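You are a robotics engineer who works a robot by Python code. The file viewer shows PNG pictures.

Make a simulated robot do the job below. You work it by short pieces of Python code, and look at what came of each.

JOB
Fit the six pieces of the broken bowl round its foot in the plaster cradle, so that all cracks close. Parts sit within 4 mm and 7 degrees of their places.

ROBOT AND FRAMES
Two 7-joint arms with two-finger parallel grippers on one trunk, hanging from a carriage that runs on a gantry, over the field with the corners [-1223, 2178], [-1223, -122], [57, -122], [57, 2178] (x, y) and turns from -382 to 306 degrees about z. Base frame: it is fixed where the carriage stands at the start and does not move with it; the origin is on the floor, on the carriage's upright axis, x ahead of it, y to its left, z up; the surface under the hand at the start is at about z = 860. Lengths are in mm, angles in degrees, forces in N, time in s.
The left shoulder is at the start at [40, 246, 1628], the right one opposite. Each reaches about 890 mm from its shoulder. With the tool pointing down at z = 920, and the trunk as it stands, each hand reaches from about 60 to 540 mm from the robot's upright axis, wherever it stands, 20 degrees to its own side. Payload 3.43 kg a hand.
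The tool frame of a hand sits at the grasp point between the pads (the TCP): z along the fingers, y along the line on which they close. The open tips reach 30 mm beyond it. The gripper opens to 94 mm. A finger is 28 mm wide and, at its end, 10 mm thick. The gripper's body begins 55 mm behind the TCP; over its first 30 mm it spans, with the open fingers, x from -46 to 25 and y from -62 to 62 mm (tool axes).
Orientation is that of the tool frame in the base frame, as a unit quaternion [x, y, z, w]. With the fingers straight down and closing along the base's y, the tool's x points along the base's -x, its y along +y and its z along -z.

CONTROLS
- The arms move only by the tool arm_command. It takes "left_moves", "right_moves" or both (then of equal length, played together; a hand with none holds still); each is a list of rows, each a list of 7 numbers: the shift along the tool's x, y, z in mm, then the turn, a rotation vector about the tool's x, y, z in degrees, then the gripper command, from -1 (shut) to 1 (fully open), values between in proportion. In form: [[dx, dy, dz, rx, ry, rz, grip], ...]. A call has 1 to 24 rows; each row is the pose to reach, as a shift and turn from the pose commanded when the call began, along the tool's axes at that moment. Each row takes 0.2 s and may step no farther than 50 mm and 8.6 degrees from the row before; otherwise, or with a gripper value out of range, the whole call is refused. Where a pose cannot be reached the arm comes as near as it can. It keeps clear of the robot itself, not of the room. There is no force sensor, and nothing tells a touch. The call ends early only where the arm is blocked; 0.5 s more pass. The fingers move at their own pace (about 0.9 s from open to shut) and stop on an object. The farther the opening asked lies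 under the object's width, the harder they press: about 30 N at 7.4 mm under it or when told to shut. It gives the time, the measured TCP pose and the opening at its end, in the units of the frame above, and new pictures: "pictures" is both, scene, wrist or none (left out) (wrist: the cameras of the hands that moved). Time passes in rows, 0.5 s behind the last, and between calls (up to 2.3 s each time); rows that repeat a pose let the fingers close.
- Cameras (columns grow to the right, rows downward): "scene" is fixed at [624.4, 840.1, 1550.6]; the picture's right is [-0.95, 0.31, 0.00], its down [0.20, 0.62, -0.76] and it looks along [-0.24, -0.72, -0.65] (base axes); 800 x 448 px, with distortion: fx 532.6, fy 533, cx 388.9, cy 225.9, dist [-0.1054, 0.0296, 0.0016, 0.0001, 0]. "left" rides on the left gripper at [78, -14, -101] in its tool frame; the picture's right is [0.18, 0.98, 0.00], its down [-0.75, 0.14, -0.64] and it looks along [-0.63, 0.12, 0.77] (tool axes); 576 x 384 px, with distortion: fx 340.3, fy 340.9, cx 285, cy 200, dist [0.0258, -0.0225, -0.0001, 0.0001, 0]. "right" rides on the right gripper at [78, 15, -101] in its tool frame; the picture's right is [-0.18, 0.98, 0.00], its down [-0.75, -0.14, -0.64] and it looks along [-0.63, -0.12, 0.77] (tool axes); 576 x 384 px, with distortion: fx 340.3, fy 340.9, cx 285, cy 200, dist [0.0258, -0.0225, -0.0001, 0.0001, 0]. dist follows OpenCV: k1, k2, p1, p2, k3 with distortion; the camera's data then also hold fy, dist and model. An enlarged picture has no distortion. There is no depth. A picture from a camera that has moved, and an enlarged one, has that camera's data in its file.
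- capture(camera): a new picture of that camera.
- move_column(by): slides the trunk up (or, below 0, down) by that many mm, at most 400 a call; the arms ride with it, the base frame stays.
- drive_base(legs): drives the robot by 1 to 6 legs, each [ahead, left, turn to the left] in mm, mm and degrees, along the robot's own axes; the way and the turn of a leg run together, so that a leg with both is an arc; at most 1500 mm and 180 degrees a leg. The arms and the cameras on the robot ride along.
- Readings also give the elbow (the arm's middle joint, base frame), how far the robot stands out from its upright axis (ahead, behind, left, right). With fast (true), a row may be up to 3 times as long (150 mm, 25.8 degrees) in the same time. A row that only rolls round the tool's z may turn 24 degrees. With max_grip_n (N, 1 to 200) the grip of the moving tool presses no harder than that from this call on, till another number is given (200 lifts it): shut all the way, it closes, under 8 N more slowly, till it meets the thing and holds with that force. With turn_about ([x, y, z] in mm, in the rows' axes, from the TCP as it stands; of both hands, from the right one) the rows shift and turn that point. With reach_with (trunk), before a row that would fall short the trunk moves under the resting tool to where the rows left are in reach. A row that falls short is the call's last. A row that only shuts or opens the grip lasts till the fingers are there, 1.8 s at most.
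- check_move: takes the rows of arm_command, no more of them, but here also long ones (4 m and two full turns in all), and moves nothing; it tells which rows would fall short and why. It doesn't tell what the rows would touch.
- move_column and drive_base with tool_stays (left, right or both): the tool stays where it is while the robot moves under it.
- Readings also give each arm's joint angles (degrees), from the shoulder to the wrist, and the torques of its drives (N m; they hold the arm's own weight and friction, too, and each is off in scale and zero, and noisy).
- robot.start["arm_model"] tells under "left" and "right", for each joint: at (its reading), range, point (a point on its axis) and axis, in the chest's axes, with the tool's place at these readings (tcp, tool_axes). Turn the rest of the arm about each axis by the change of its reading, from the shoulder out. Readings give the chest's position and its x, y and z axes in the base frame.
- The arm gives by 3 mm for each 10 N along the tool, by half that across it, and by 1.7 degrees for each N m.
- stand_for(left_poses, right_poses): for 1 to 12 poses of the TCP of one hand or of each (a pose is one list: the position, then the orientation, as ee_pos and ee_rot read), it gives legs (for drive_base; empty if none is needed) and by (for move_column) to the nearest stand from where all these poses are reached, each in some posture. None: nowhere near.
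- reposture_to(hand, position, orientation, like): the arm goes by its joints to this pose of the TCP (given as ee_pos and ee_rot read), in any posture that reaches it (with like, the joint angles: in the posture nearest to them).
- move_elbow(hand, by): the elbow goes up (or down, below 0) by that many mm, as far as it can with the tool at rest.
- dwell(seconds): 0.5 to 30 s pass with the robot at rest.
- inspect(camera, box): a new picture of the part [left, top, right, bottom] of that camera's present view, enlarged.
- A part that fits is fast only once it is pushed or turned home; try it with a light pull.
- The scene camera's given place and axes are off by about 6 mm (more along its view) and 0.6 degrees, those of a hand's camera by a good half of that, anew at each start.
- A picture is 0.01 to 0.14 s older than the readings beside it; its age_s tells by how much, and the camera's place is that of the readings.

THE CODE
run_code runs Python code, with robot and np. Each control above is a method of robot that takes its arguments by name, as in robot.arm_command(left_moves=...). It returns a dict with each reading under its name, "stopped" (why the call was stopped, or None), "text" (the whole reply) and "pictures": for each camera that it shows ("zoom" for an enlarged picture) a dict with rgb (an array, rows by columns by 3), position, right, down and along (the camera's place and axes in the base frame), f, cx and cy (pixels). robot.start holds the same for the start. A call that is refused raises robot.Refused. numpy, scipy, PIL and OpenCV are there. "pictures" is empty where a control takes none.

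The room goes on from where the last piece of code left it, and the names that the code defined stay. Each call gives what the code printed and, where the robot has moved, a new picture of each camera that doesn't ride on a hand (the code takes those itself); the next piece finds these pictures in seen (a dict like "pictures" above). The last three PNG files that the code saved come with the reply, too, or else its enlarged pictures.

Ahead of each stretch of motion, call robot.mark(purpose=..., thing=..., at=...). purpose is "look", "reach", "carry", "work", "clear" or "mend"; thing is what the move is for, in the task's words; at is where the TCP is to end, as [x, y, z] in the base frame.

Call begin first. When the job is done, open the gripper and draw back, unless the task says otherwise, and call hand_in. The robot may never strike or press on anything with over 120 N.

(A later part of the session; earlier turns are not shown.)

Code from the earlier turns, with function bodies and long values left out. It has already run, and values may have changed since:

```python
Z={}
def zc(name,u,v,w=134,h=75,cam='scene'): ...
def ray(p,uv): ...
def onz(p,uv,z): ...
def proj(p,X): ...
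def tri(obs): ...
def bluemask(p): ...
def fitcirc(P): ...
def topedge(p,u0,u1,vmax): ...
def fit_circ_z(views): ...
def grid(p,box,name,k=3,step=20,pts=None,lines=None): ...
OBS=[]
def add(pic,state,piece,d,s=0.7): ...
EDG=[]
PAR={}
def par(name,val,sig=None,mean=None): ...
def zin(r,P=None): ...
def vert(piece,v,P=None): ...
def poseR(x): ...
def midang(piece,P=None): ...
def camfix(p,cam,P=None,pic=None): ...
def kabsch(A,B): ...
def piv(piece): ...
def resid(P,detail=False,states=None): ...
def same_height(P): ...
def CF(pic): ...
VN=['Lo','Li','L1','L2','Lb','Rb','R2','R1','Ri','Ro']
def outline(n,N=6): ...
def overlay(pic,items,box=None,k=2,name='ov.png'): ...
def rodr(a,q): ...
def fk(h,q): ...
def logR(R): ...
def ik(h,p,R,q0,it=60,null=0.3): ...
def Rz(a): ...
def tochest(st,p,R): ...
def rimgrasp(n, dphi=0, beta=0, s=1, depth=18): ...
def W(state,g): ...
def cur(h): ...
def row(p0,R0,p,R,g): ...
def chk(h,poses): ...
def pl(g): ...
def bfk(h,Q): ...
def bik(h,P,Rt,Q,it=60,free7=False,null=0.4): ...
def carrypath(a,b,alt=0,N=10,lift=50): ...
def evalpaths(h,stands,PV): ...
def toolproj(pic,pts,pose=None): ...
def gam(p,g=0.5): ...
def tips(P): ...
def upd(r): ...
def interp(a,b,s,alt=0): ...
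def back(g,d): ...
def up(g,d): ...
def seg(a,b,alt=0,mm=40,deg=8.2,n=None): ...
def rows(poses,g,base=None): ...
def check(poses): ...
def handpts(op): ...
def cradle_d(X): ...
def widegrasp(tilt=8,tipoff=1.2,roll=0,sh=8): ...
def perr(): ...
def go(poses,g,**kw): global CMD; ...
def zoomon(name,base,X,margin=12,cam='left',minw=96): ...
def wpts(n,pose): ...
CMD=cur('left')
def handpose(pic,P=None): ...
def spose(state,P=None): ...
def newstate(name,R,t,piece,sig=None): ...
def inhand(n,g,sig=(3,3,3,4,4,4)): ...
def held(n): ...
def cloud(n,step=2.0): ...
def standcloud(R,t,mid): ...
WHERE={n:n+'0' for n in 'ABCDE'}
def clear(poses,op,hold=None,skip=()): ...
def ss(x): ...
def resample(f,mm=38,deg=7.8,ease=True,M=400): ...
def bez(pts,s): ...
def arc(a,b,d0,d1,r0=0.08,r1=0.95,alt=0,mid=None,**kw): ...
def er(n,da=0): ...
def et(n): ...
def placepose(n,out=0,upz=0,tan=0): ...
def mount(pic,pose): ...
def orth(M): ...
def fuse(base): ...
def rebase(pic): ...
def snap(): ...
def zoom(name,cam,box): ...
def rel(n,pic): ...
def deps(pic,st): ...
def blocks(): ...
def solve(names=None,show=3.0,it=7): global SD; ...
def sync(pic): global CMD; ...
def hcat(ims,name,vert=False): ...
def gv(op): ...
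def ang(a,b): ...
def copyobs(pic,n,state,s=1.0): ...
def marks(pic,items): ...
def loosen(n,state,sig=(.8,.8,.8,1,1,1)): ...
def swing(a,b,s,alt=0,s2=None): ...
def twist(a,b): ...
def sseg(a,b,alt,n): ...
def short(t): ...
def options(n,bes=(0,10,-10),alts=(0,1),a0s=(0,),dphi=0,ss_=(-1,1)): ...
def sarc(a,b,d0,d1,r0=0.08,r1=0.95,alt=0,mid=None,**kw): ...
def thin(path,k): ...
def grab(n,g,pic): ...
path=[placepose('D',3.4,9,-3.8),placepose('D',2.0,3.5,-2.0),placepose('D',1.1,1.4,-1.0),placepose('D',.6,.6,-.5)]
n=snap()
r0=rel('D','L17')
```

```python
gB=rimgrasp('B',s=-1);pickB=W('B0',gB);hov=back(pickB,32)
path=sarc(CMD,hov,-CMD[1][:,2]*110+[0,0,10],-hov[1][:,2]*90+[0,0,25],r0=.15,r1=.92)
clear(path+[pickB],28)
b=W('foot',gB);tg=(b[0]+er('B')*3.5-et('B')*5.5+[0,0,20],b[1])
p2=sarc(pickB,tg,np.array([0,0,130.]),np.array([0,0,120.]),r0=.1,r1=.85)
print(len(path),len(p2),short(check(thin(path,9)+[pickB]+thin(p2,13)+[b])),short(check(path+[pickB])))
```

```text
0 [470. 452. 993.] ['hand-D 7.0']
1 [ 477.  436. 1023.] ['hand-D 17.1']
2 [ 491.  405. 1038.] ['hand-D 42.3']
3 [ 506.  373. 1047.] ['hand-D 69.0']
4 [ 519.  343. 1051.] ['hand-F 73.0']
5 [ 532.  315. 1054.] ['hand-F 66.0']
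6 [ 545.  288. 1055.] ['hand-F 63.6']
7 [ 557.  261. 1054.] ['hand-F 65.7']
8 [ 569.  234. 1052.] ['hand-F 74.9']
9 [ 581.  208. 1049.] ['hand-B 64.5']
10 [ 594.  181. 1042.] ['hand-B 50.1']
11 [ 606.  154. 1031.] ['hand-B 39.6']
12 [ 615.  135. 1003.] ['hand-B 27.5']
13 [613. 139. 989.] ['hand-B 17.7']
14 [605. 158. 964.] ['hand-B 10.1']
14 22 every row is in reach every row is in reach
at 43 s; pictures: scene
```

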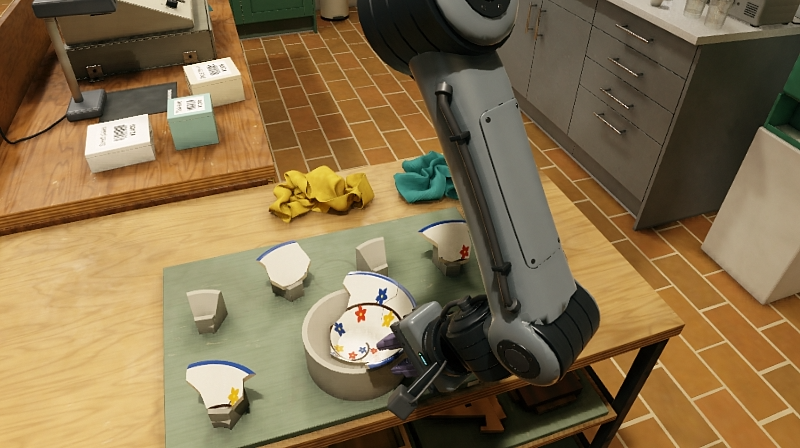

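```python
def retreat_to(hov,d0=50,d1=90,u0=15,u1=25,alt=0,**kw):
    b1=back(CMD,30)
    pts=[b1[0],b1[0]-b1[1][:,2]*d0+[0,0,u0],hov[0]-hov[1][:,2]*d1+[0,0,u1],hov[0]]
    return [back(CMD,10),b1]+resample(lambda s:(bez(pts,s),swing(b1,hov,ss((s-.02)/.9),alt)[1]),**kw)
path=retreat_to(hov);clear(path[:6],28);print(len(path),short(check(path+[pickB])))
robot.mark(purpose='reach',thing='the plain bowl piece',at=[float(v) for v in pickB[0]])
go(path,gv(28))
n=snap();print(n)
zoomon(n+'_B',n,wpts('B',spose('B0')))
overlay(n+'_B',[('B',spose('B0'))],name='o1.png');marks(n+'_B',[('B0','B',VN+['L1d','L2d','Lbd'])])
zoom('S20','scene',[290,280,451,370]);overlay('S20',[('D',spose('foot'))],name='o2.png');marks('S20',[('foot','D',VN)]);
```

```text
0 [470. 451. 987.] ['hand-D 10.4']
1 [ 465.  463. 1002.] ['hand-D 17.3']
2 [ 465.  461. 1016.] ['hand-D 22.3']
3 [ 478.  433. 1031.] ['hand-D 25.0']
4 [ 492.  404. 1039.] ['hand-D 40.7']
5 [ 505.  374. 1044.] ['hand-D 64.0']
15 every row is in reach
t 47.5 pos [611.2, 139.2, 987.6] err [-2.17 -0.29 -0.98] [0.11 0.18 0.15] open 28.3 q [44.9, 26.9, -122.6, 17.2, -73.6, 32.8, -1.7] tq [14.54, 7.87, 0.34, -4.14, -1.43, -0.11, 0.01] chest [54.6, 190.4, 1627.5] ["left joints allow a turn about the tool's z of: [190.0, -170.0]"]
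L18
B0 Lo [328.7  50.6]; B0 Li [308.   64.7]; B0 L1 [309.7  74.5]; B0 L2 [302.9  25.3]; B0 Lb [310.7  64.7]; B0 Rb [269.6 218.3]; B0 R2 [239.4 282.5]; B0 R1 [250.7 322. ]; B0 Ri [252.7 346.4]; B0 Ro [273.6 357. ]; B0 L1d [334.8  69.7]; B0 L2d [325.9  22.5]; B0 Lbd [330.9  61.1]; 
foot Lo [630.2 250.7]; foot Li [602.4 263.9]; foot L1 [570.7 292. ]; foot L2 [531.6 304.1]; foot Lb [501.1 296.9]; foot Rb [359.6 405.9]; foot R2 [399.3 403.1]; foot R1 [372.1 416.7]; foot Ri [385.2 418.7]; foot Ro [397.1 434.9];
at 48 s; pictures: scene, o1.png, o2.png
```

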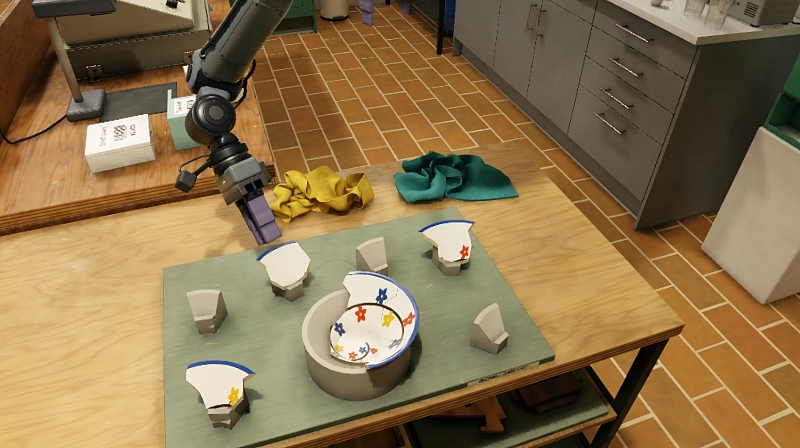

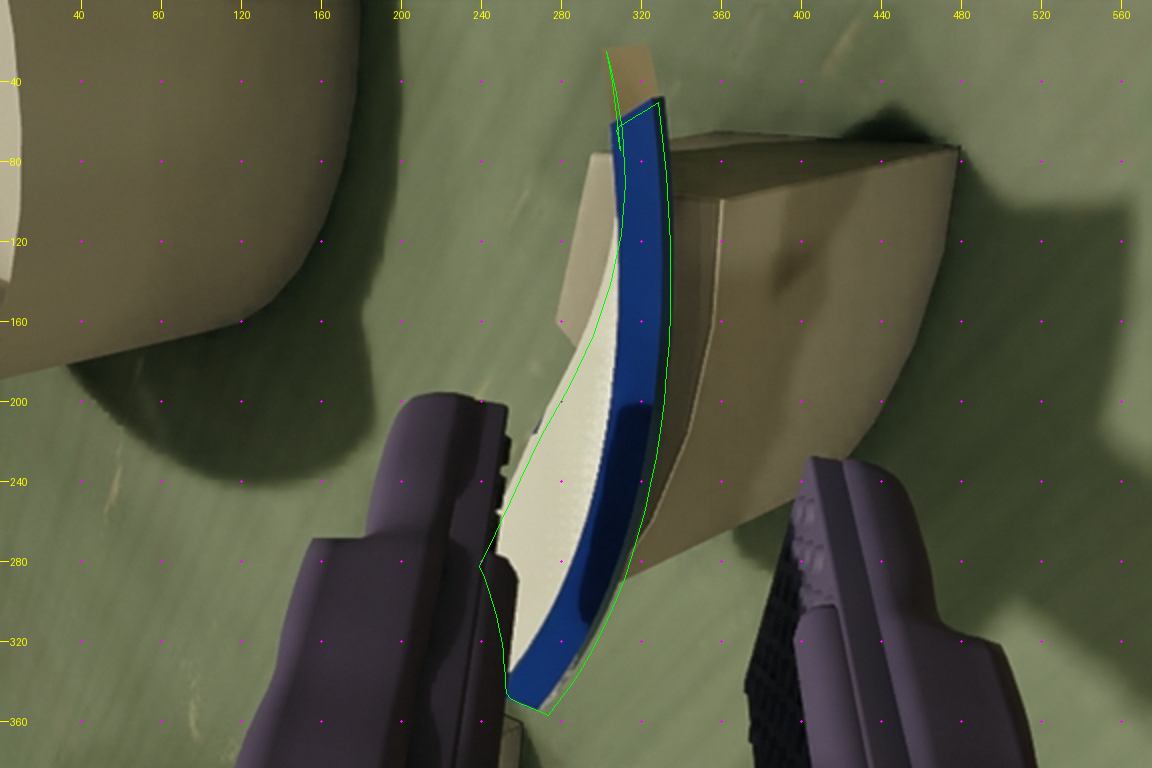

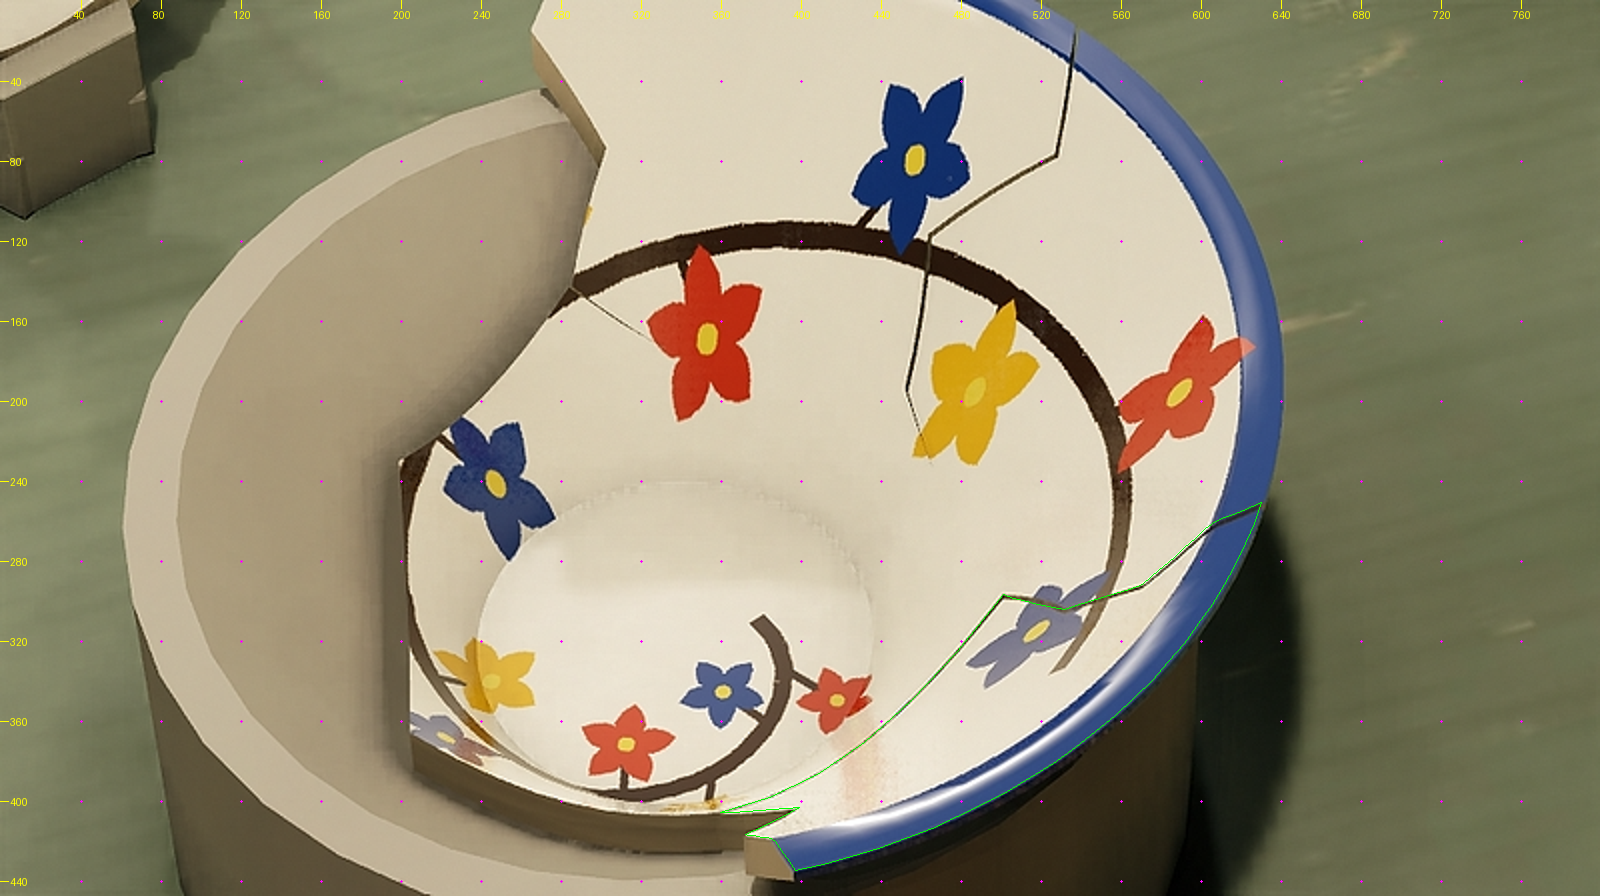

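```python
add('L18_B','B0','B',dict(Lo=(325.5,48.5),Li=(304.5,61.5),L2=(301.5,23),L2d=(324,22),Ro=(268,354.5)),1.3)
add('S20','Dp','D',dict(Lo=(629.5,253),L1=(570.5,293.5),Lb=(501.5,298),R2=(398,403.5),R1=(371,417),Ri=(384.5,419),Ro=(396,435)),0.8)
solve();print(PAR['h_L18'],PAR['Dp'])
gB=rimgrasp('B',s=-1)
n=grab('B',gB,'L18')
zoomon(n+'_B',n,wpts('B',spose('B0')));zoom('S21','scene',[220,232,354,307])
overlay(n+'_B',[('B',spose('Bh@'+n))],name='o1.png');overlay('S21',[('B',spose('B0'))],name='o2.png')
tgt=placepose('B',3,20,-6.5)
path=sarc(CMD,tgt,np.array([0,-3,135.]),np.array([0,0,120.]),r0=.1,r1=.85)
clear(path,6,'B');print(short(check(thin(path,23)+[placepose('B')])))
```

```text
rms 0.51 its 4
[ 0.29  0.2   0.06 -0.01  0.03 -0.02] [ 0.02 -0.16 -0.54 -0.03 -0.16 -0.3 ]
t 48.5 pos [607.0, 157.9, 965.1] err [ 1.91 -0.95  0.64] [ 0.43 -0.01 -0.21] open 28.3 q [42.6, 26.2, -129.5, 18.2, -66.4, 38.2, 4.2] tq [14.01, 8.04, 0.24, -3.99, -1.44, -0.07, 0.02] chest [53.5, 190.0, 1628.0] ["left joints allow a turn about the tool's z of: [190.0, -170.0]"]
t 49.5 pos [604.6, 160.2, 964.5] err [-0.49  1.35  0.04] [ 0.4   0.16 -0.03] open 6.2 q [42.5, 26.6, -128.3, 18.3, -66.9, 37.4, 3.4] tq [15.02, 6.8, -0.07, -4.75, -0.5, -0.08, 0.05] chest [53.4, 190.1, 1628.0] ["left joints allow a turn about the tool's z of: [190.0, -170.0]"]
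L19 hand vs plan [-0.52  1.25  0.83]
0 [605. 160. 979.] ['hand-standB 21.1', 'B-standB 9.5']
1 [ 603.  172. 1013.] ['hand-standB 53.3', 'B-standB 39.1']
2 [ 600.  190. 1035.] ['hand-standB 75.2', 'B-standB 61.5']
3 [ 598.  205. 1046.] ['hand-standB 87.8', 'B-cradle 61.6']
4 [ 596.  218. 1054.] ['hand-standB 97.7', 'B-cradle 57.3']
5 [ 594.  230. 1060.] ['hand-F 101.9', 'B-cradle 54.1']
6 [ 593.  242. 1064.] ['hand-F 101.0', 'B-cradle 51.8']
7 [ 591.  254. 1068.] ['hand-F 100.6', 'B-cradle 50.4']
8 [ 589.  266. 1072.] ['hand-F 100.9', 'B-cradle 49.8']
9 [ 588.  278. 1074.] ['hand-cradle 101.0', 'B-cradle 49.9']
10 [ 586.  289. 1076.] ['hand-cradle 100.6', 'B-cradle 50.3']
11 [ 584.  301. 1077.] ['hand-cradle 100.5', 'B-cradle 51.3']
12 [ 582.  313. 1078.] ['hand-cradle 100.7', 'B-cradle 52.6']
13 [ 581.  325. 1078.] ['hand-cradle 100.5', 'B-cradle 53.5']
14 [ 579.  338. 1077.] ['hand-cradle 99.7', 'B-cradle 54.1']
15 [ 577.  351. 1076.] ['hand-cradle 98.3', 'B-cradle 54.1']
16 [ 575.  365. 1073.] ['hand-cradle 96.0', 'B-cradle 53.5']
17 [ 573.  379. 1069.] ['hand-cradle 92.4', 'B-cradle 52.7']
18 [ 570.  397. 1062.] ['hand-D 84.2', 'B-cradle 50.5']
19 [ 567.  422. 1044.] ['hand-D 58.5', 'B-cradle 39.4']
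20 [ 564.  439. 1013.] ['hand-D 31.0', 'B-cradle 17.4']
21 [564. 440. 998.] ['hand-cradle 24.5', 'B-D 7.7']
every row is in reach
at 50 s; pictures: scene, o1.png, o2.png
```

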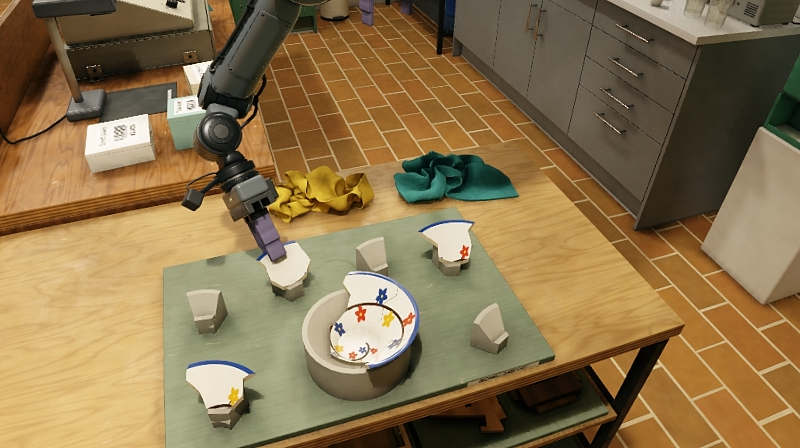

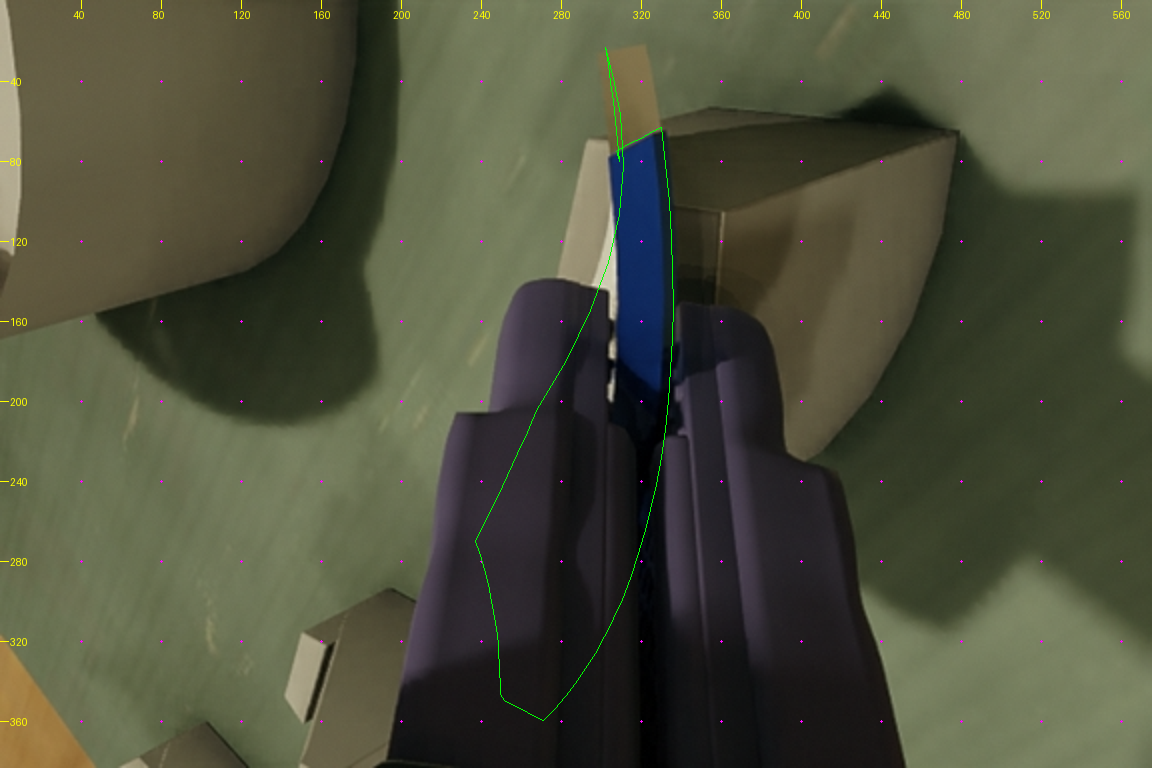

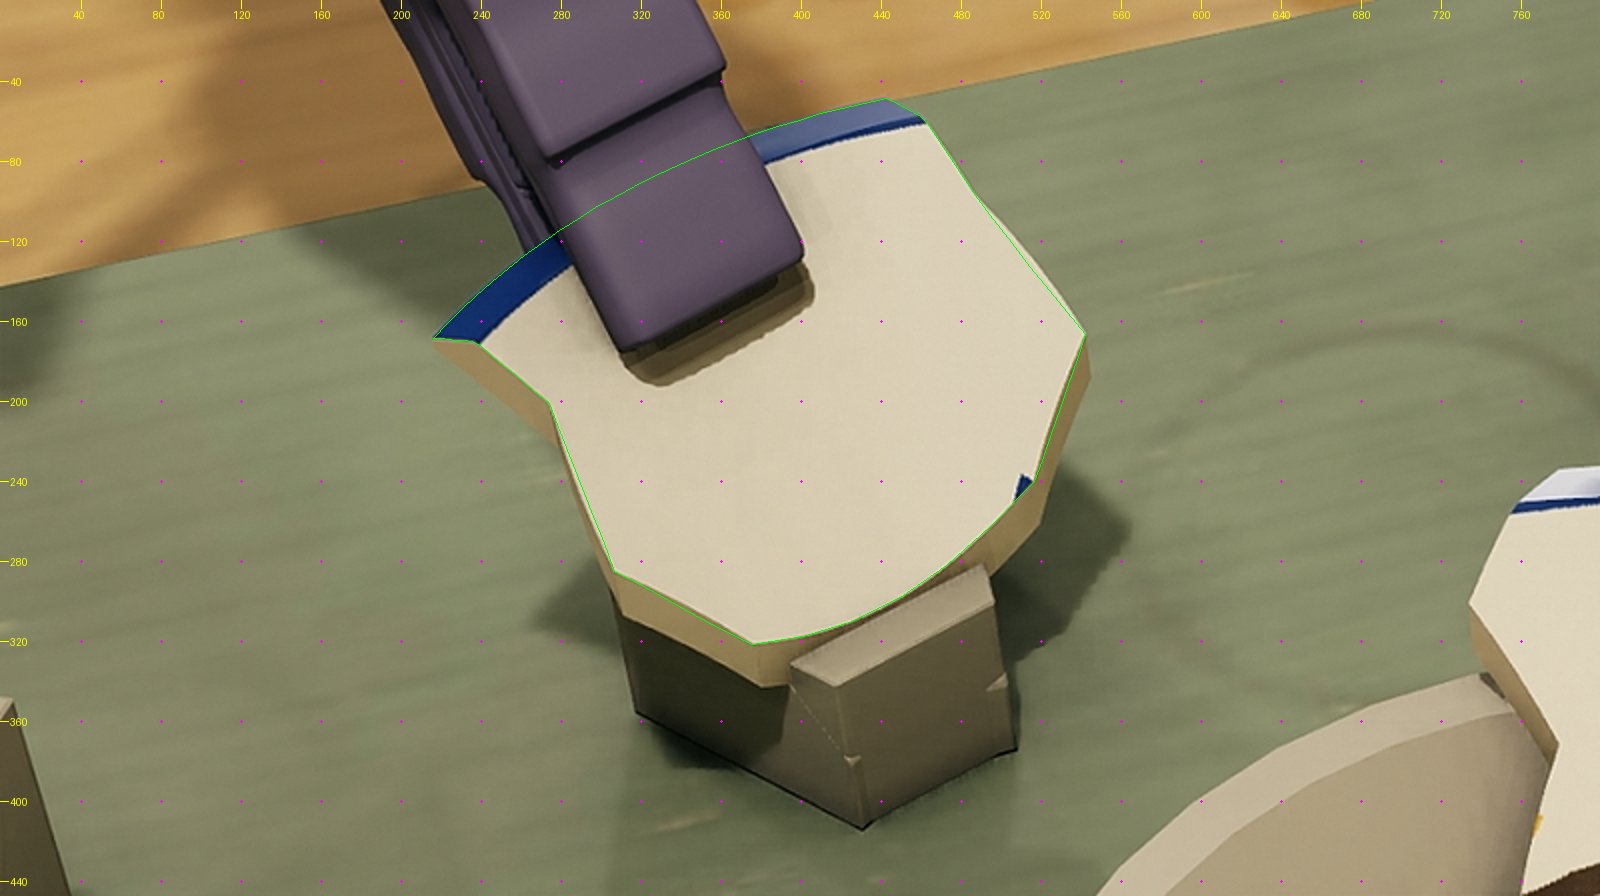

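```python
robot.mark(purpose='carry',thing='the plain bowl piece',at=[float(v) for v in placepose('B')[0]])
go(path,-1)
n=snap();print(n,rel('B',n))
zoom('S22','scene',[280,300,423,380]);zoom(n+'_z','left',[160,0,376,144])
grid(Z[n+'_z'],(0,0,576,384),'o1.png',k=3,step=20,pts=marks(n+'_z',[('foot','O',['P5','P6','P1','fb','fy','fr','fs','fr2']),('Bh@'+n,'B',['Lo','Li','L2','L2d']),('Dp','D',['Ro','Ri','R1','R1d'])]))
overlay('S22',[('B',spose('Bh@'+n))],name='o2.png');
```

```text
t 55.1 pos [565.9, 437.7, 997.8] err [ 2.03 -2.57 -0.25] [ 0.22 -0.31 -0.52] open 6.2 q [-28.9, 48.2, -77.6, 21.1, 66.4, 51.7, 161.6] tq [-7.78, 15.9, -0.52, -4.12, 1.21, 0.12, 0.13] chest [53.5, 191.1, 1628.0] ["left joints allow a turn about the tool's z of: [330.0, -130.0]"]
L20 (array([  1.84, -10.25,  20.28]), array([-0.23, -0.29, -0.48]))
foot P5 [332.  331.5]; foot P6 [188.9 300.1]; foot P1 [ 91.  190.3]; foot fb [204.4 237.6]; foot fy [311.1 251.4]; foot fr [349.2 173.6]; foot fs [320.3 104.8]; foot fr2 [327.8  22.2]; Bh@L20 Lo [357.6 205.9]; Bh@L20 Li [327.  222.8]; Bh@L20 L2 [319.4 151.4]; Bh@L20 L2d [351.9 145.2]; Dp Ro [450.5 102.9]; Dp Ri [418.2 122.9]; Dp R1 [412.1 137.7]; Dp R1d [442.5 131.6];
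at 55 s; pictures: scene, o1.png, o2.png
```

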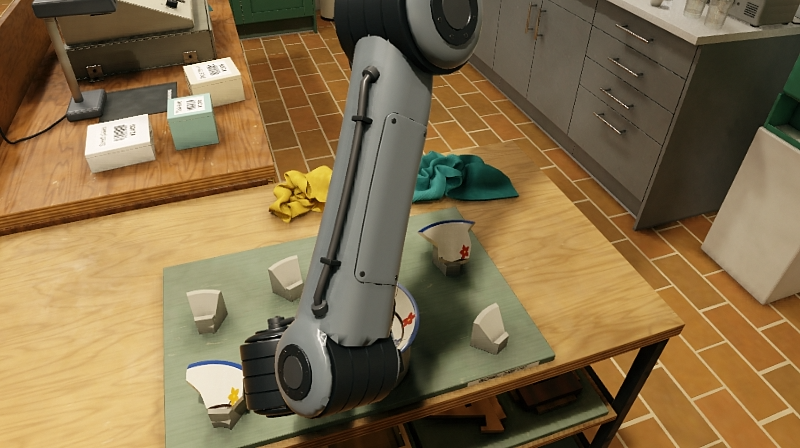

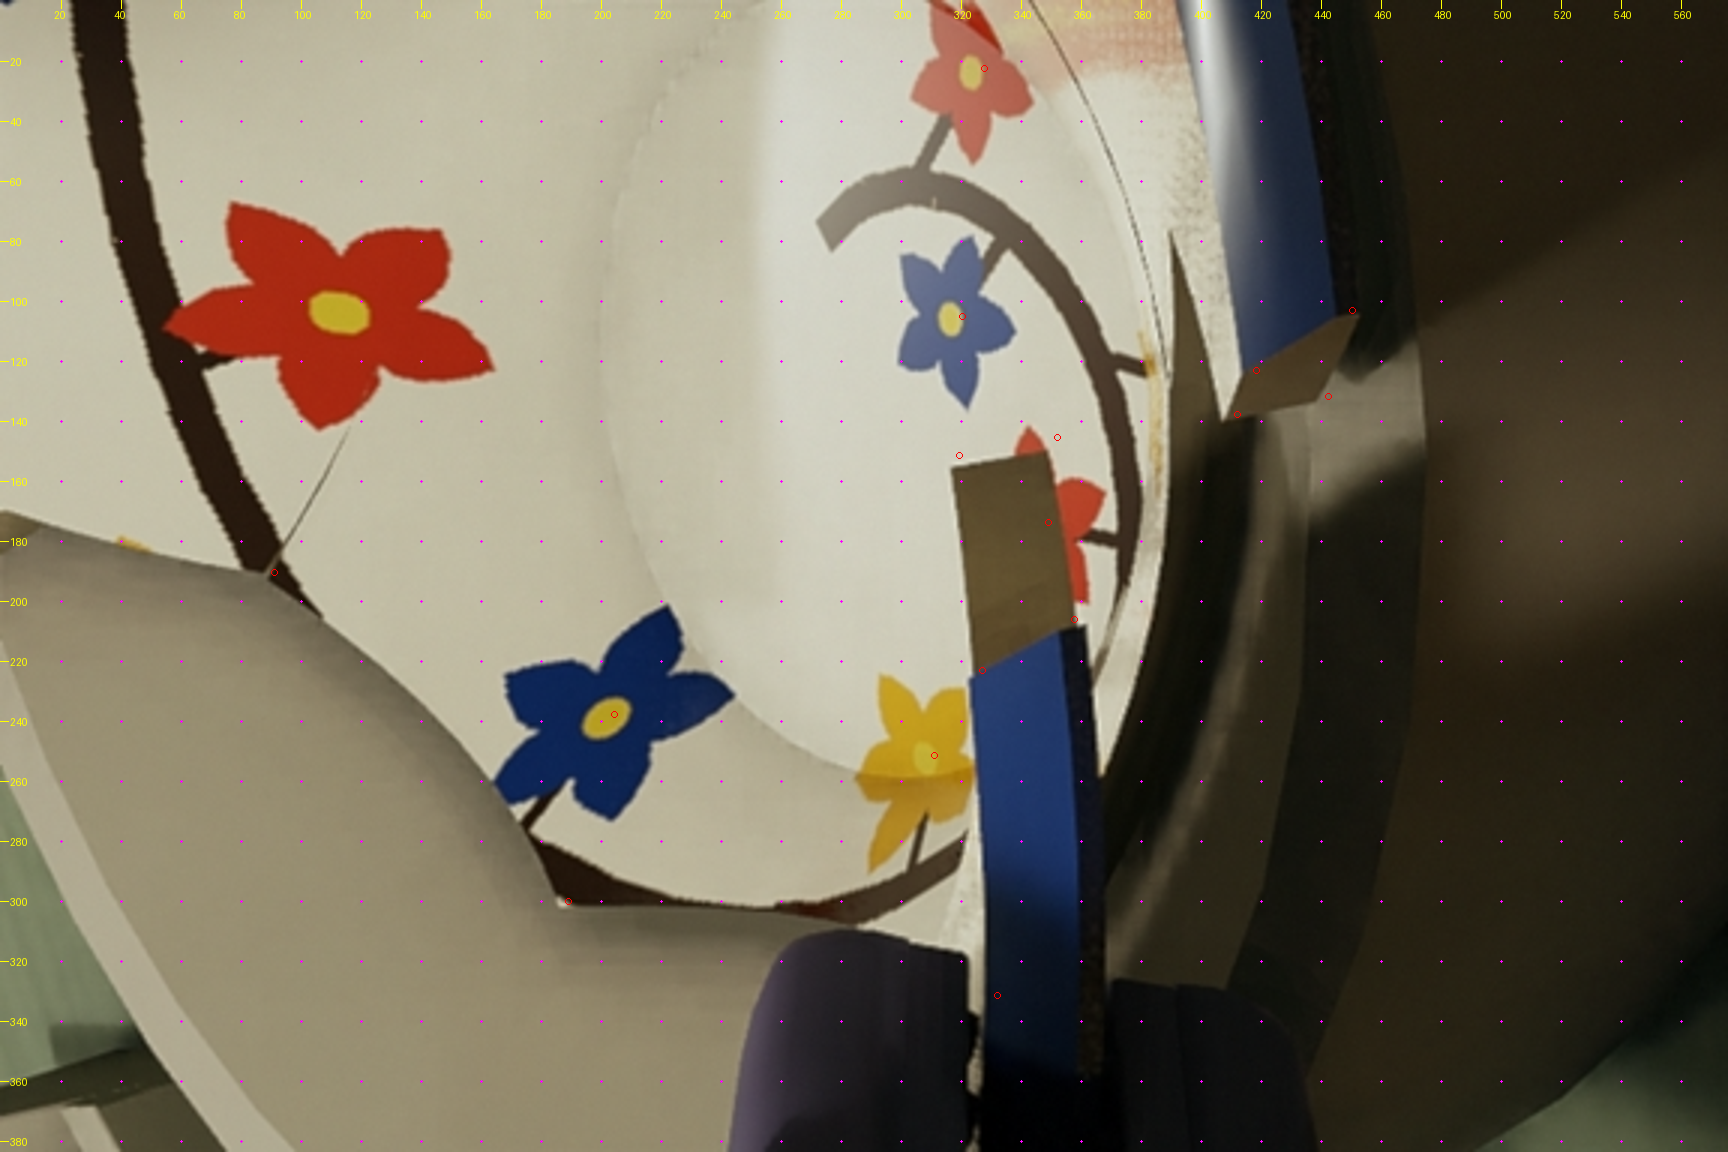

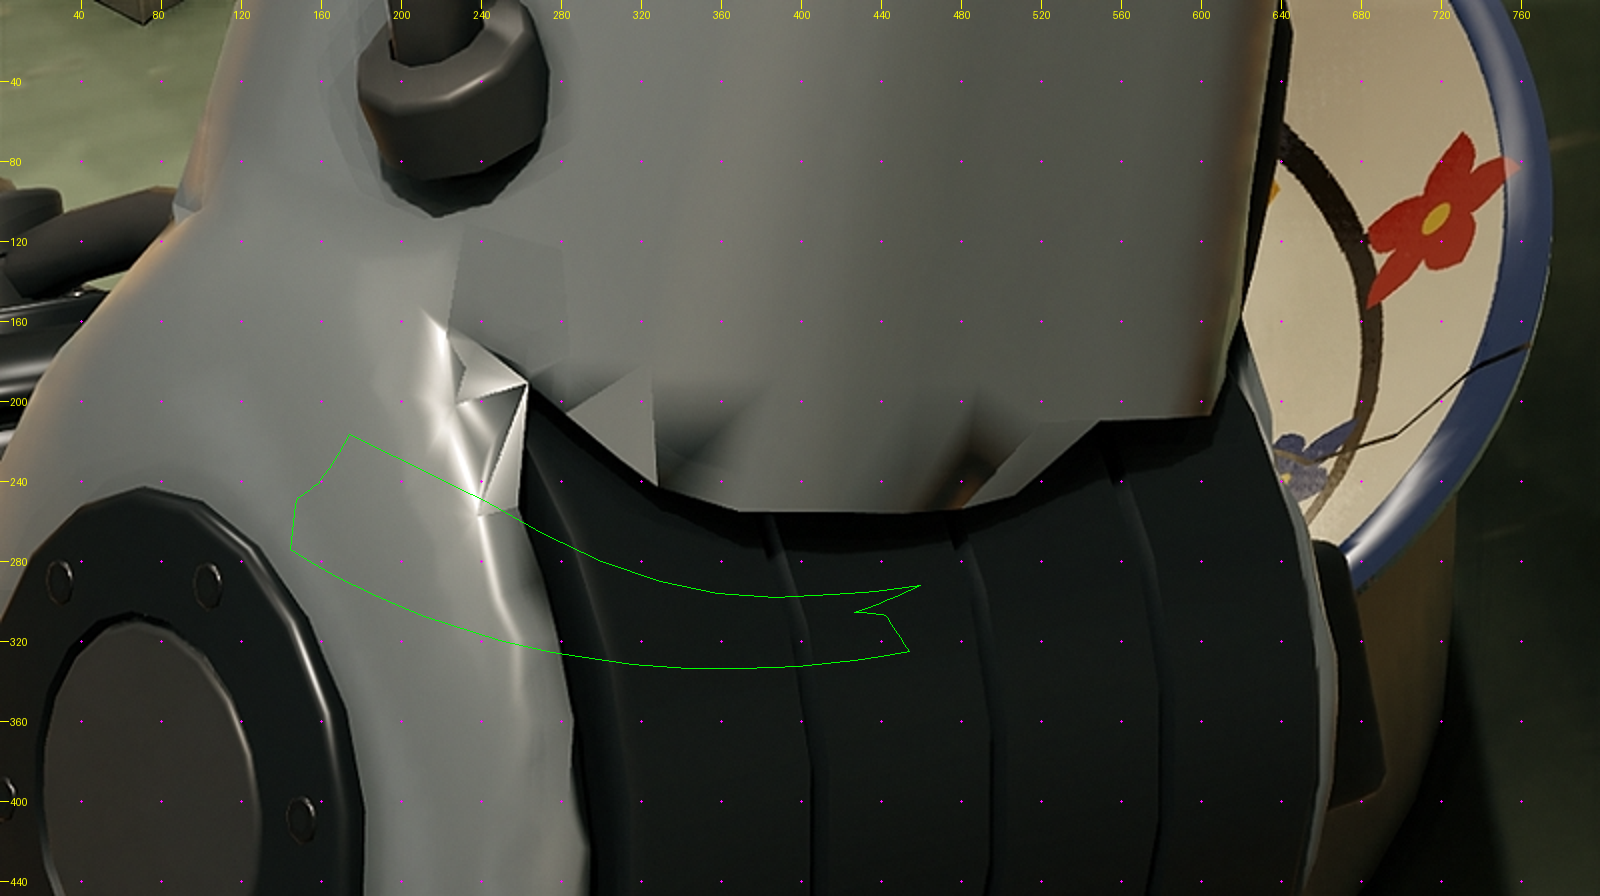

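```python
copyobs('B','B','Bh@L19')
add('L19_B','Bh@L19','B',dict(Lo=(326,66.5),Li=(303.5,78),L2=(299.5,25),L2d=(322,21.5)),1.2)
solve();print(PAR['Bh'],SD['Bh'],PAR['h_L19'])
loosen('B','Bh@L19',(.5,.5,.5,.7,.7,.7))
add('L20_z','foot','O',dict(P6=(185.5,301.5),fb=(201.5,239),fy=(308,252.5),fs=(316.3,106),fr2=(323,24)),1.0)
add('L20_z','Bh@L20','B',dict(Lo=(353,209.7),Li=(322.3,225.7),L2=(316.3,155.3),L2d=(348.7,149.5)),1.0)
add('L20_z','Dp','D',dict(Ro=(445,105),Ri=(414,124),R1=(407,140),R1d=(438,133.5),R2=(390,76)),1.0)
EDG.append(('L20_z','Bh@L20','rim',np.array([(357,260),(359.3,320),(359.3,355)],float),1.2))
solve();print(PAR['Bh'],SD['Bh'],PAR['h_L20'],PAR['Dp'],rel('B','L20'))
sync('L20')
path=[placepose('B',3.0,10,-5),placepose('B',2.2,4.8,-2.8),placepose('B',1.7,3,-2.0)]
clear(path,6,'B');print(short(check(path+[placepose('B')])))
go(path,-1)
n=snap();print(n,rel('B',n))
zoom(n+'_z','left',[160,0,376,144])
grid(Z[n+'_z'],(0,0,576,384),'o1.png',k=3,step=20,pts=marks(n+'_z',[('foot','O',['P6','fb','fy','fr','fs','fr2']),('Bh@'+n,'B',['Lo','Li','L2','L2d']),('Dp','D',['Ro','Ri','R1','R1d'])]));
```

```text
rms 0.50 its 3
[-0.51 -0.51 -0.21  0.05 -0.02 -0.15] [0.3  0.36 0.53 0.31 0.17 0.44] [ 0.23 -0.36 -0.19  0.03  0.02  0.  ]
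rms 0.50 its 3
[-0.61 -0.64 -0.17 -0.28 -0.21  0.35] [0.25 0.3  0.48 0.21 0.24 0.4 ] [ 0.4  -0.14 -0.08  0.03  0.06  0.04] [ 0.05 -0.17 -0.45 -0.04 -0.23 -0.25] (array([  1.89, -10.48,  20.38]), array([-0.58, -0.63, -0.64]))
0 [562. 442. 987.] ['hand-cradle 15.2', 'B-cradle 2.3']
1 [560. 442. 982.] ['hand-cradle 10.7', 'B-cradle 0.5']
2 [559. 442. 980.] ['hand-cradle 9.2', 'B-cradle 0.0']
every row is in reach
t 56.2 pos [558.3, 442.3, 981.3] err [-0.81  0.42  0.9 ] [-0.03  0.17  0.03] open 6.2 q [-29.7, 44.6, -65.7, 19.0, 55.1, 61.3, 151.8] tq [-8.4, 14.92, 0.09, -4.65, 1.1, 0.34, 0.09] chest [53.5, 191.1, 1628.0] ["left joints allow a turn about the tool's z of: [320.0, -120.0]"]
L21 (array([ 1.92, -2.28,  3.59]), array([0.13, 0.08, 0.15]))
foot P6 [137.3 342.6]; foot fb [155.2 278.6]; foot fy [261.8 297.1]; foot fr [298.4 221.7]; foot fs [269.3 150.9]; foot fr2 [275.8  68.5]; Bh@L21 Lo [352.4 209.5]; Bh@L21 Li [322.1 226. ]; Bh@L21 L2 [316.2 155.3]; Bh@L21 L2d [348.8 149.4]; Dp Ro [363.6 184. ]; Dp Ri [333.2 201. ]; Dp R1 [334.7 210. ]; Dp R1d [369.8 201.7];
at 56 s; pictures: scene, o1.png
```

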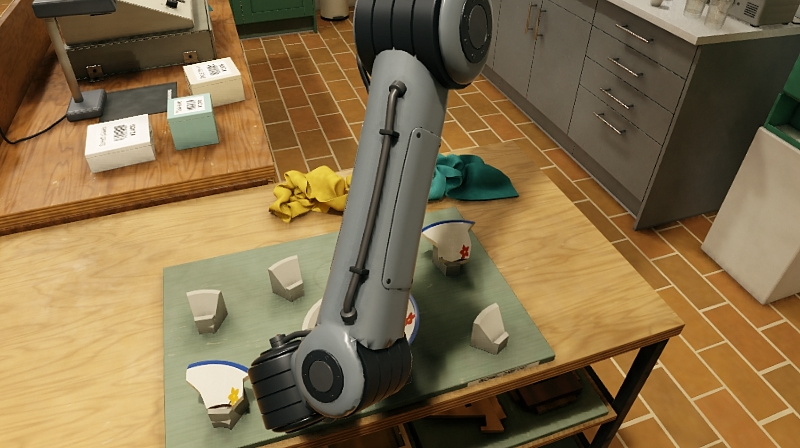

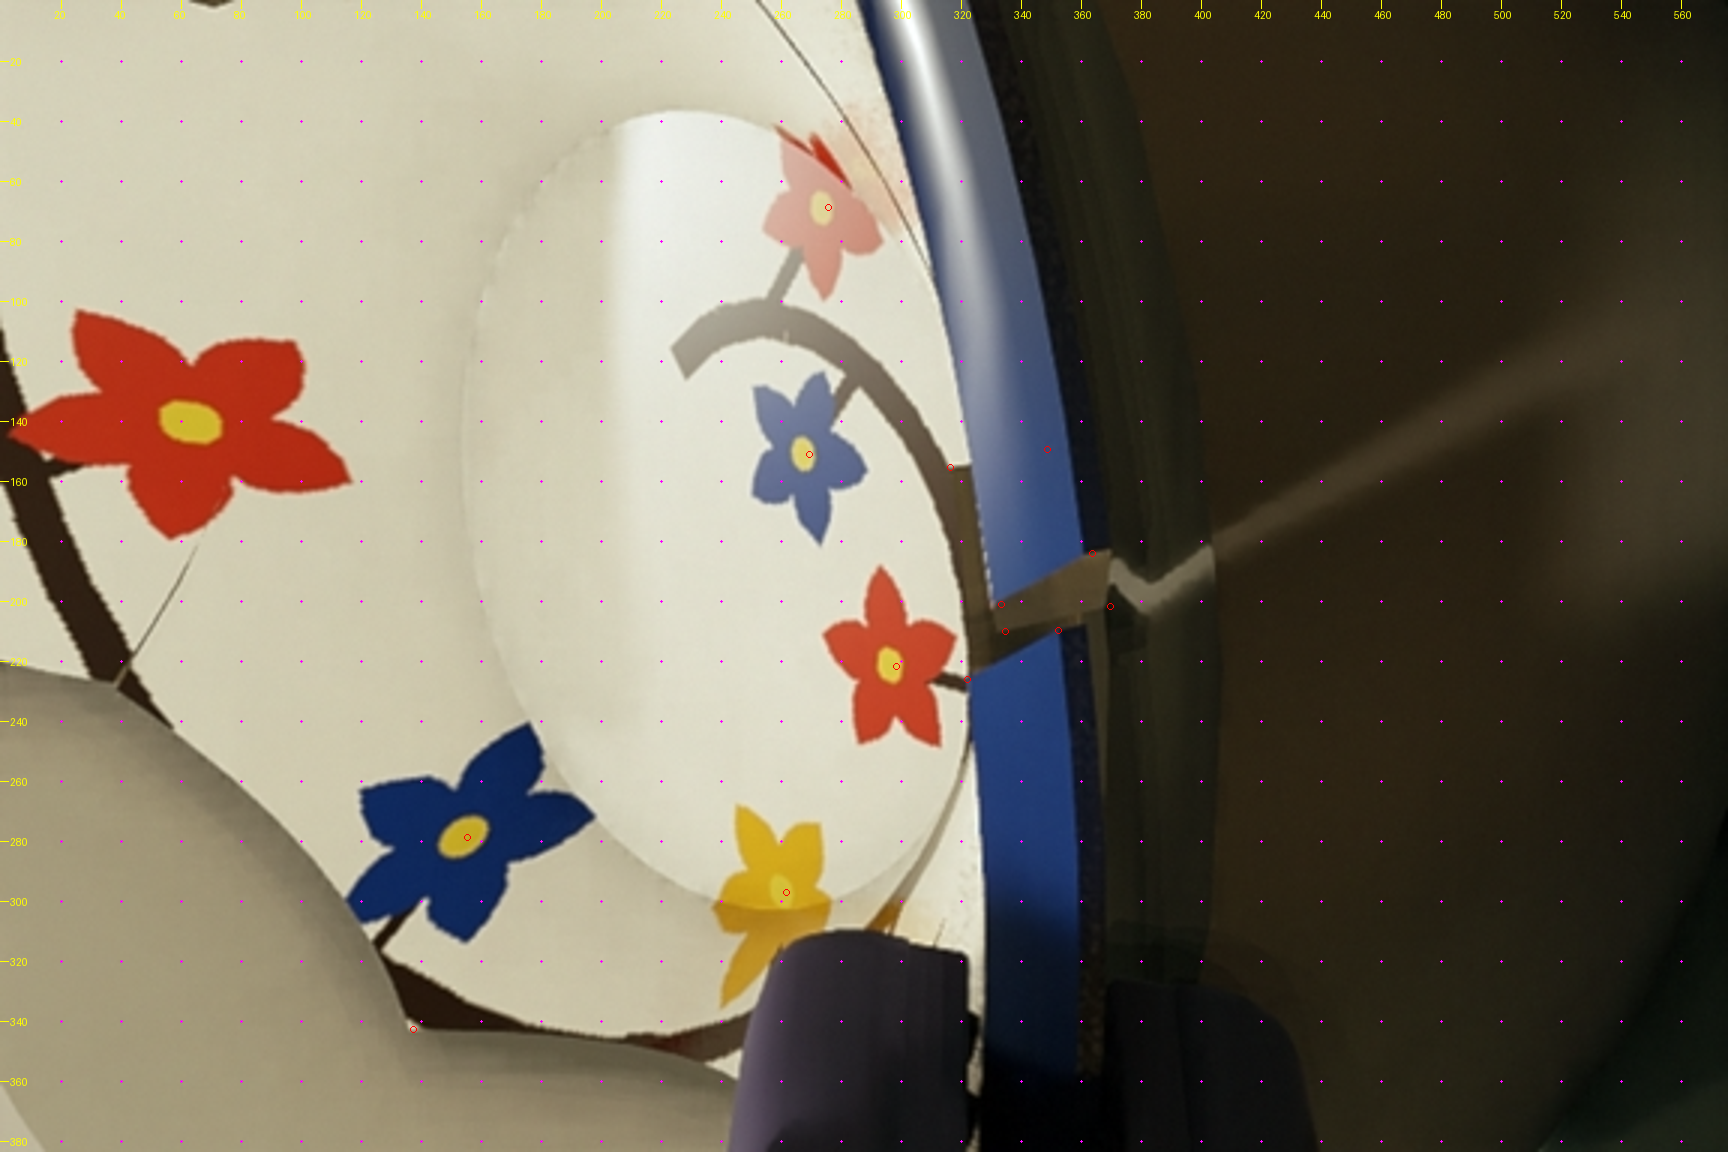

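```python
add('L21_z','foot','O',dict(P6=(136,343),fb=(154,278.5),fy=(260,296.7),fs=(267.3,150.7),fr2=(273.5,69),fr=(296,221.3)),1.0)
add('L21_z','Bh@L21','B',dict(Lo=(353,209.7),Li=(322.3,225.7),L2=(316.3,155.3)),1.0)
add('L21_z','Dp','D',dict(Ro=(360.7,184.5),Ri=(330.3,201.5),R1=(332,210)),1.0)
solve();print(PAR['Bh'],SD['Bh'],PAR['h_L21'],rel('B','L21'))
sync('L21')
go([placepose('B',1.0,1.3,-1.0),placepose('B',.6,.5,-.5)],-1)
n=snap();print(n,rel('B',n))
zoom(n+'_z','left',[160,0,376,144])
grid(Z[n+'_z'],(100,0,500,384),'o1.png',k=3,step=20,pts=marks(n+'_z',[('foot','O',['P6','fb','fy','fr','fs','fr2']),('Bh@'+n,'B',['Lo','Li']),('Dp','D',['Ro','Ri'])]));
```

```text
rms 0.50 its 3
[-0.6  -0.66 -0.17 -0.27 -0.22  0.45] [0.24 0.29 0.47 0.19 0.21 0.37] [ 0.25 -0.   -0.12 -0.01  0.02  0.03] (array([ 2.24, -2.15,  3.46]), array([0.05, 0.06, 0.09]))
t 56.9 pos [557.0, 441.4, 977.2] err [-0.27 -0.19 -0.73] [-0.28  0.17 -0.01] open 6.2 q [-29.4, 44.3, -65.6, 18.8, 54.4, 61.4, 151.0] tq [-8.37, 14.44, 0.42, -4.6, 1.11, 0.17, 0.12] chest [53.5, 191.2, 1628.0] ["left joints allow a turn about the tool's z of: [320.0, -120.0]"]
L22 (array([ 1.05, -0.73, -0.08]), array([0.01, 0.19, 0.03]))
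foot P6 [128.7 353.1]; foot fb [146.9 288.4]; foot fy [253.7 307.4]; foot fr [289.7 232.1]; foot fs [260.3 161. ]; foot fr2 [266.3  78.5]; Bh@L22 Lo [352.6 209.5]; Bh@L22 Li [322.2 226. ]; Dp Ro [347.7 202.2]; Dp Ri [317.6 218.7];
at 57 s; pictures: scene, o1.png
```

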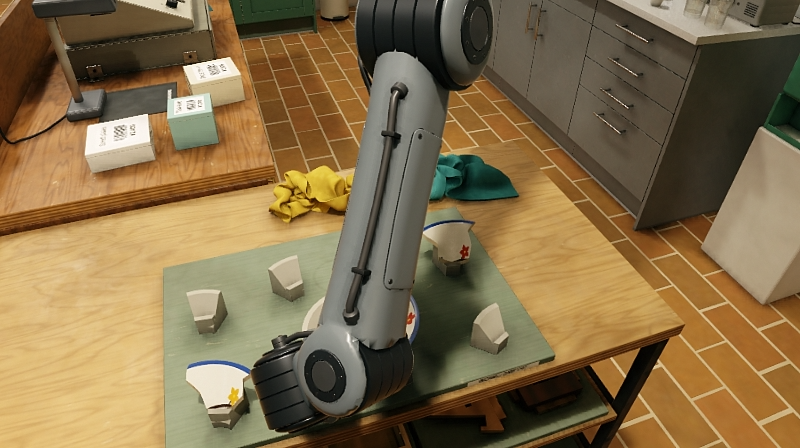

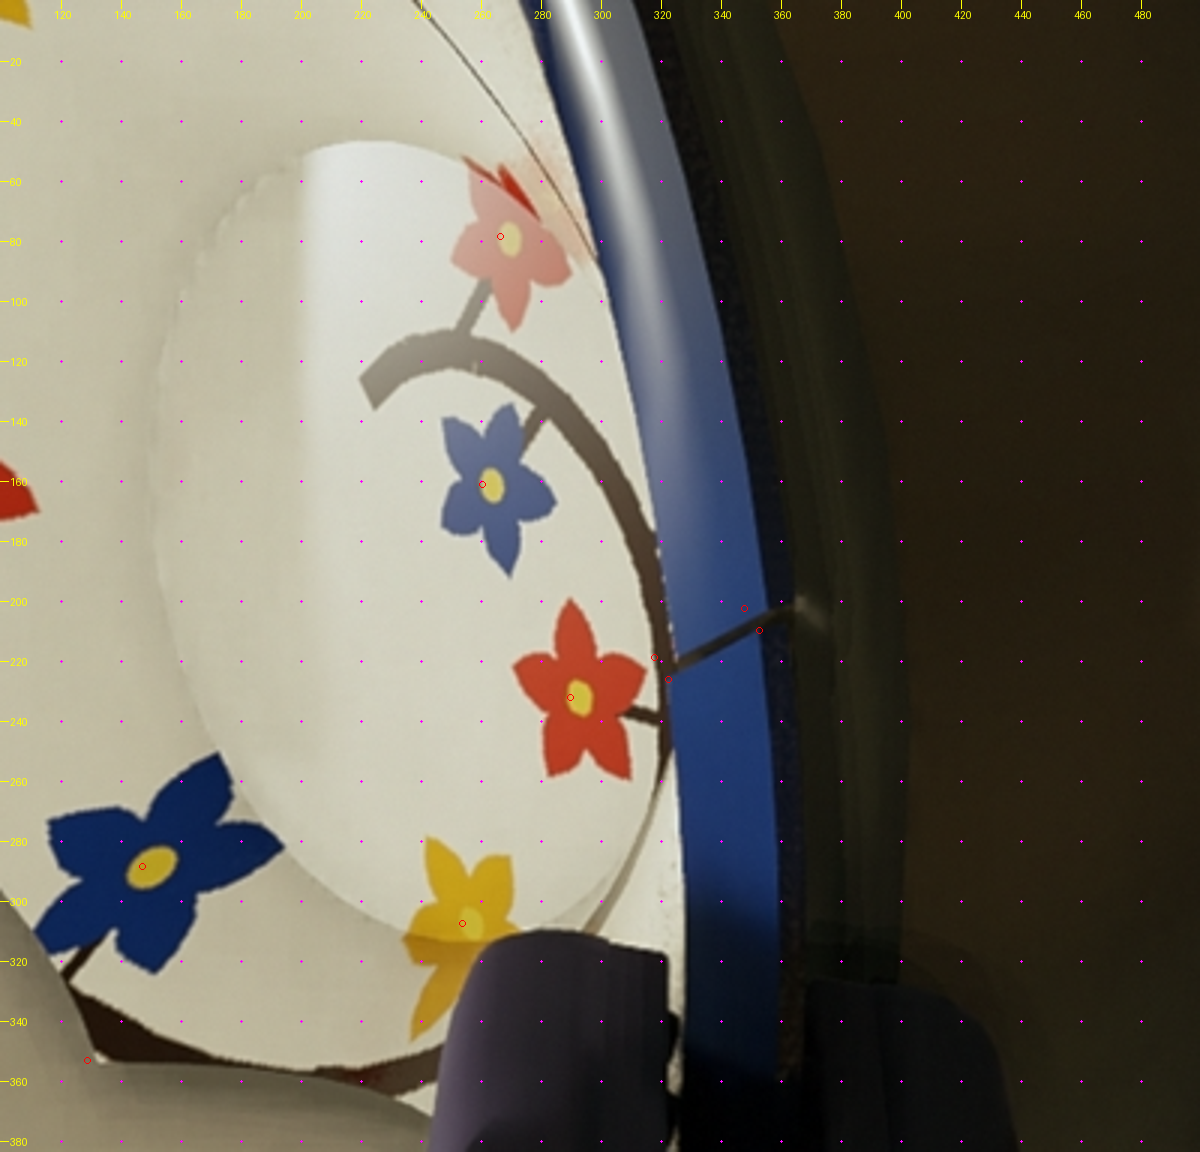

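```python
add('L22_z','foot','O',dict(P6=(132,353.7),fb=(150,288.7),fs=(263.3,161.3),fr2=(269.5,79),fr=(292.7,232)),1.0)
add('L22_z','Bh@L22','B',dict(Lo=(353,209.7),Li=(322.3,225.7)),1.0)
add('L22_z','Dp','D',dict(Ro=(355.3,204),Ri=(324.3,221)),1.0)
solve();print(rel('B','L22'))
robot.mark(purpose='clear',thing='the plain bowl piece',at=[float(v) for v in back(CMD,35)[0]])
sync('L22');go([CMD],gv(28))
newstate('Bp',*spose('foot'),'B',[1.5,1.5,1.5,2,2,2]);WHERE['B']='Bp'
n=snap();zoom(n+'_z','left',[160,0,376,144]);grid(Z[n+'_z'],(100,0,500,384),'o1.png',k=3,step=20)
options('C',a0s=(0,1),bes=(0,10),alts=(0,))
```

```text
rms 0.50 its 3
(array([ 0.33, -0.76,  0.4 ]), array([-0.05,  0.17,  0.03]))
t 57.7 pos [557.0, 441.4, 977.1] err [-0.43 -0.01 -0.53] [ 0.05 -0.09 -0.14] open 28.1 q [-29.4, 44.2, -65.7, 18.8, 54.4, 61.4, 151.0] tq [-8.53, 14.47, 0.31, -4.38, 0.97, 0.36, 0.08] chest [53.5, 191.1, 1628.0] ["left joints allow a turn about the tool's z of: [320.0, -120.0]"]
be 0 s -1 a0 0 alt 0 148 -79 every row is in reach
be 0 s -1 a0 1 alt 0 148 -79 every row is in reach
be 0 s 1 a0 0 alt 0 -32 -79 row 13 (row 13: the arm would meet the robot's body; short by 8.0 mm and 2.0 degrees +other)
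be 0 s 1 a0 1 alt 0 -32 -79 every row is in reach
be 10 s -1 a0 0 alt 0 140 -78 every row is in reach
be 10 s -1 a0 1 alt 0 140 -78 row 4, 5, 6 (row 4: joint 5, 7 at its end; short by 3.0 mm and 2.0 degrees +other)
be 10 s 1 a0 0 alt 0 -40 -78 row 6, 7, 8, 9, 10, 11, 12, 13, 14, 15, 16, 17, 18, 19, 20 (row 6: joint 5, 7 at its end; short by 9.0 mm and 2.0 degrees +other)
be 10 s 1 a0 1 alt 0 -40 -78 row 5, 6, 12 (row 5: the arm would meet the robot's body; short by 3.0 mm and 14.0 degrees +other)
at 58 s; pictures: scene, o1.png
```

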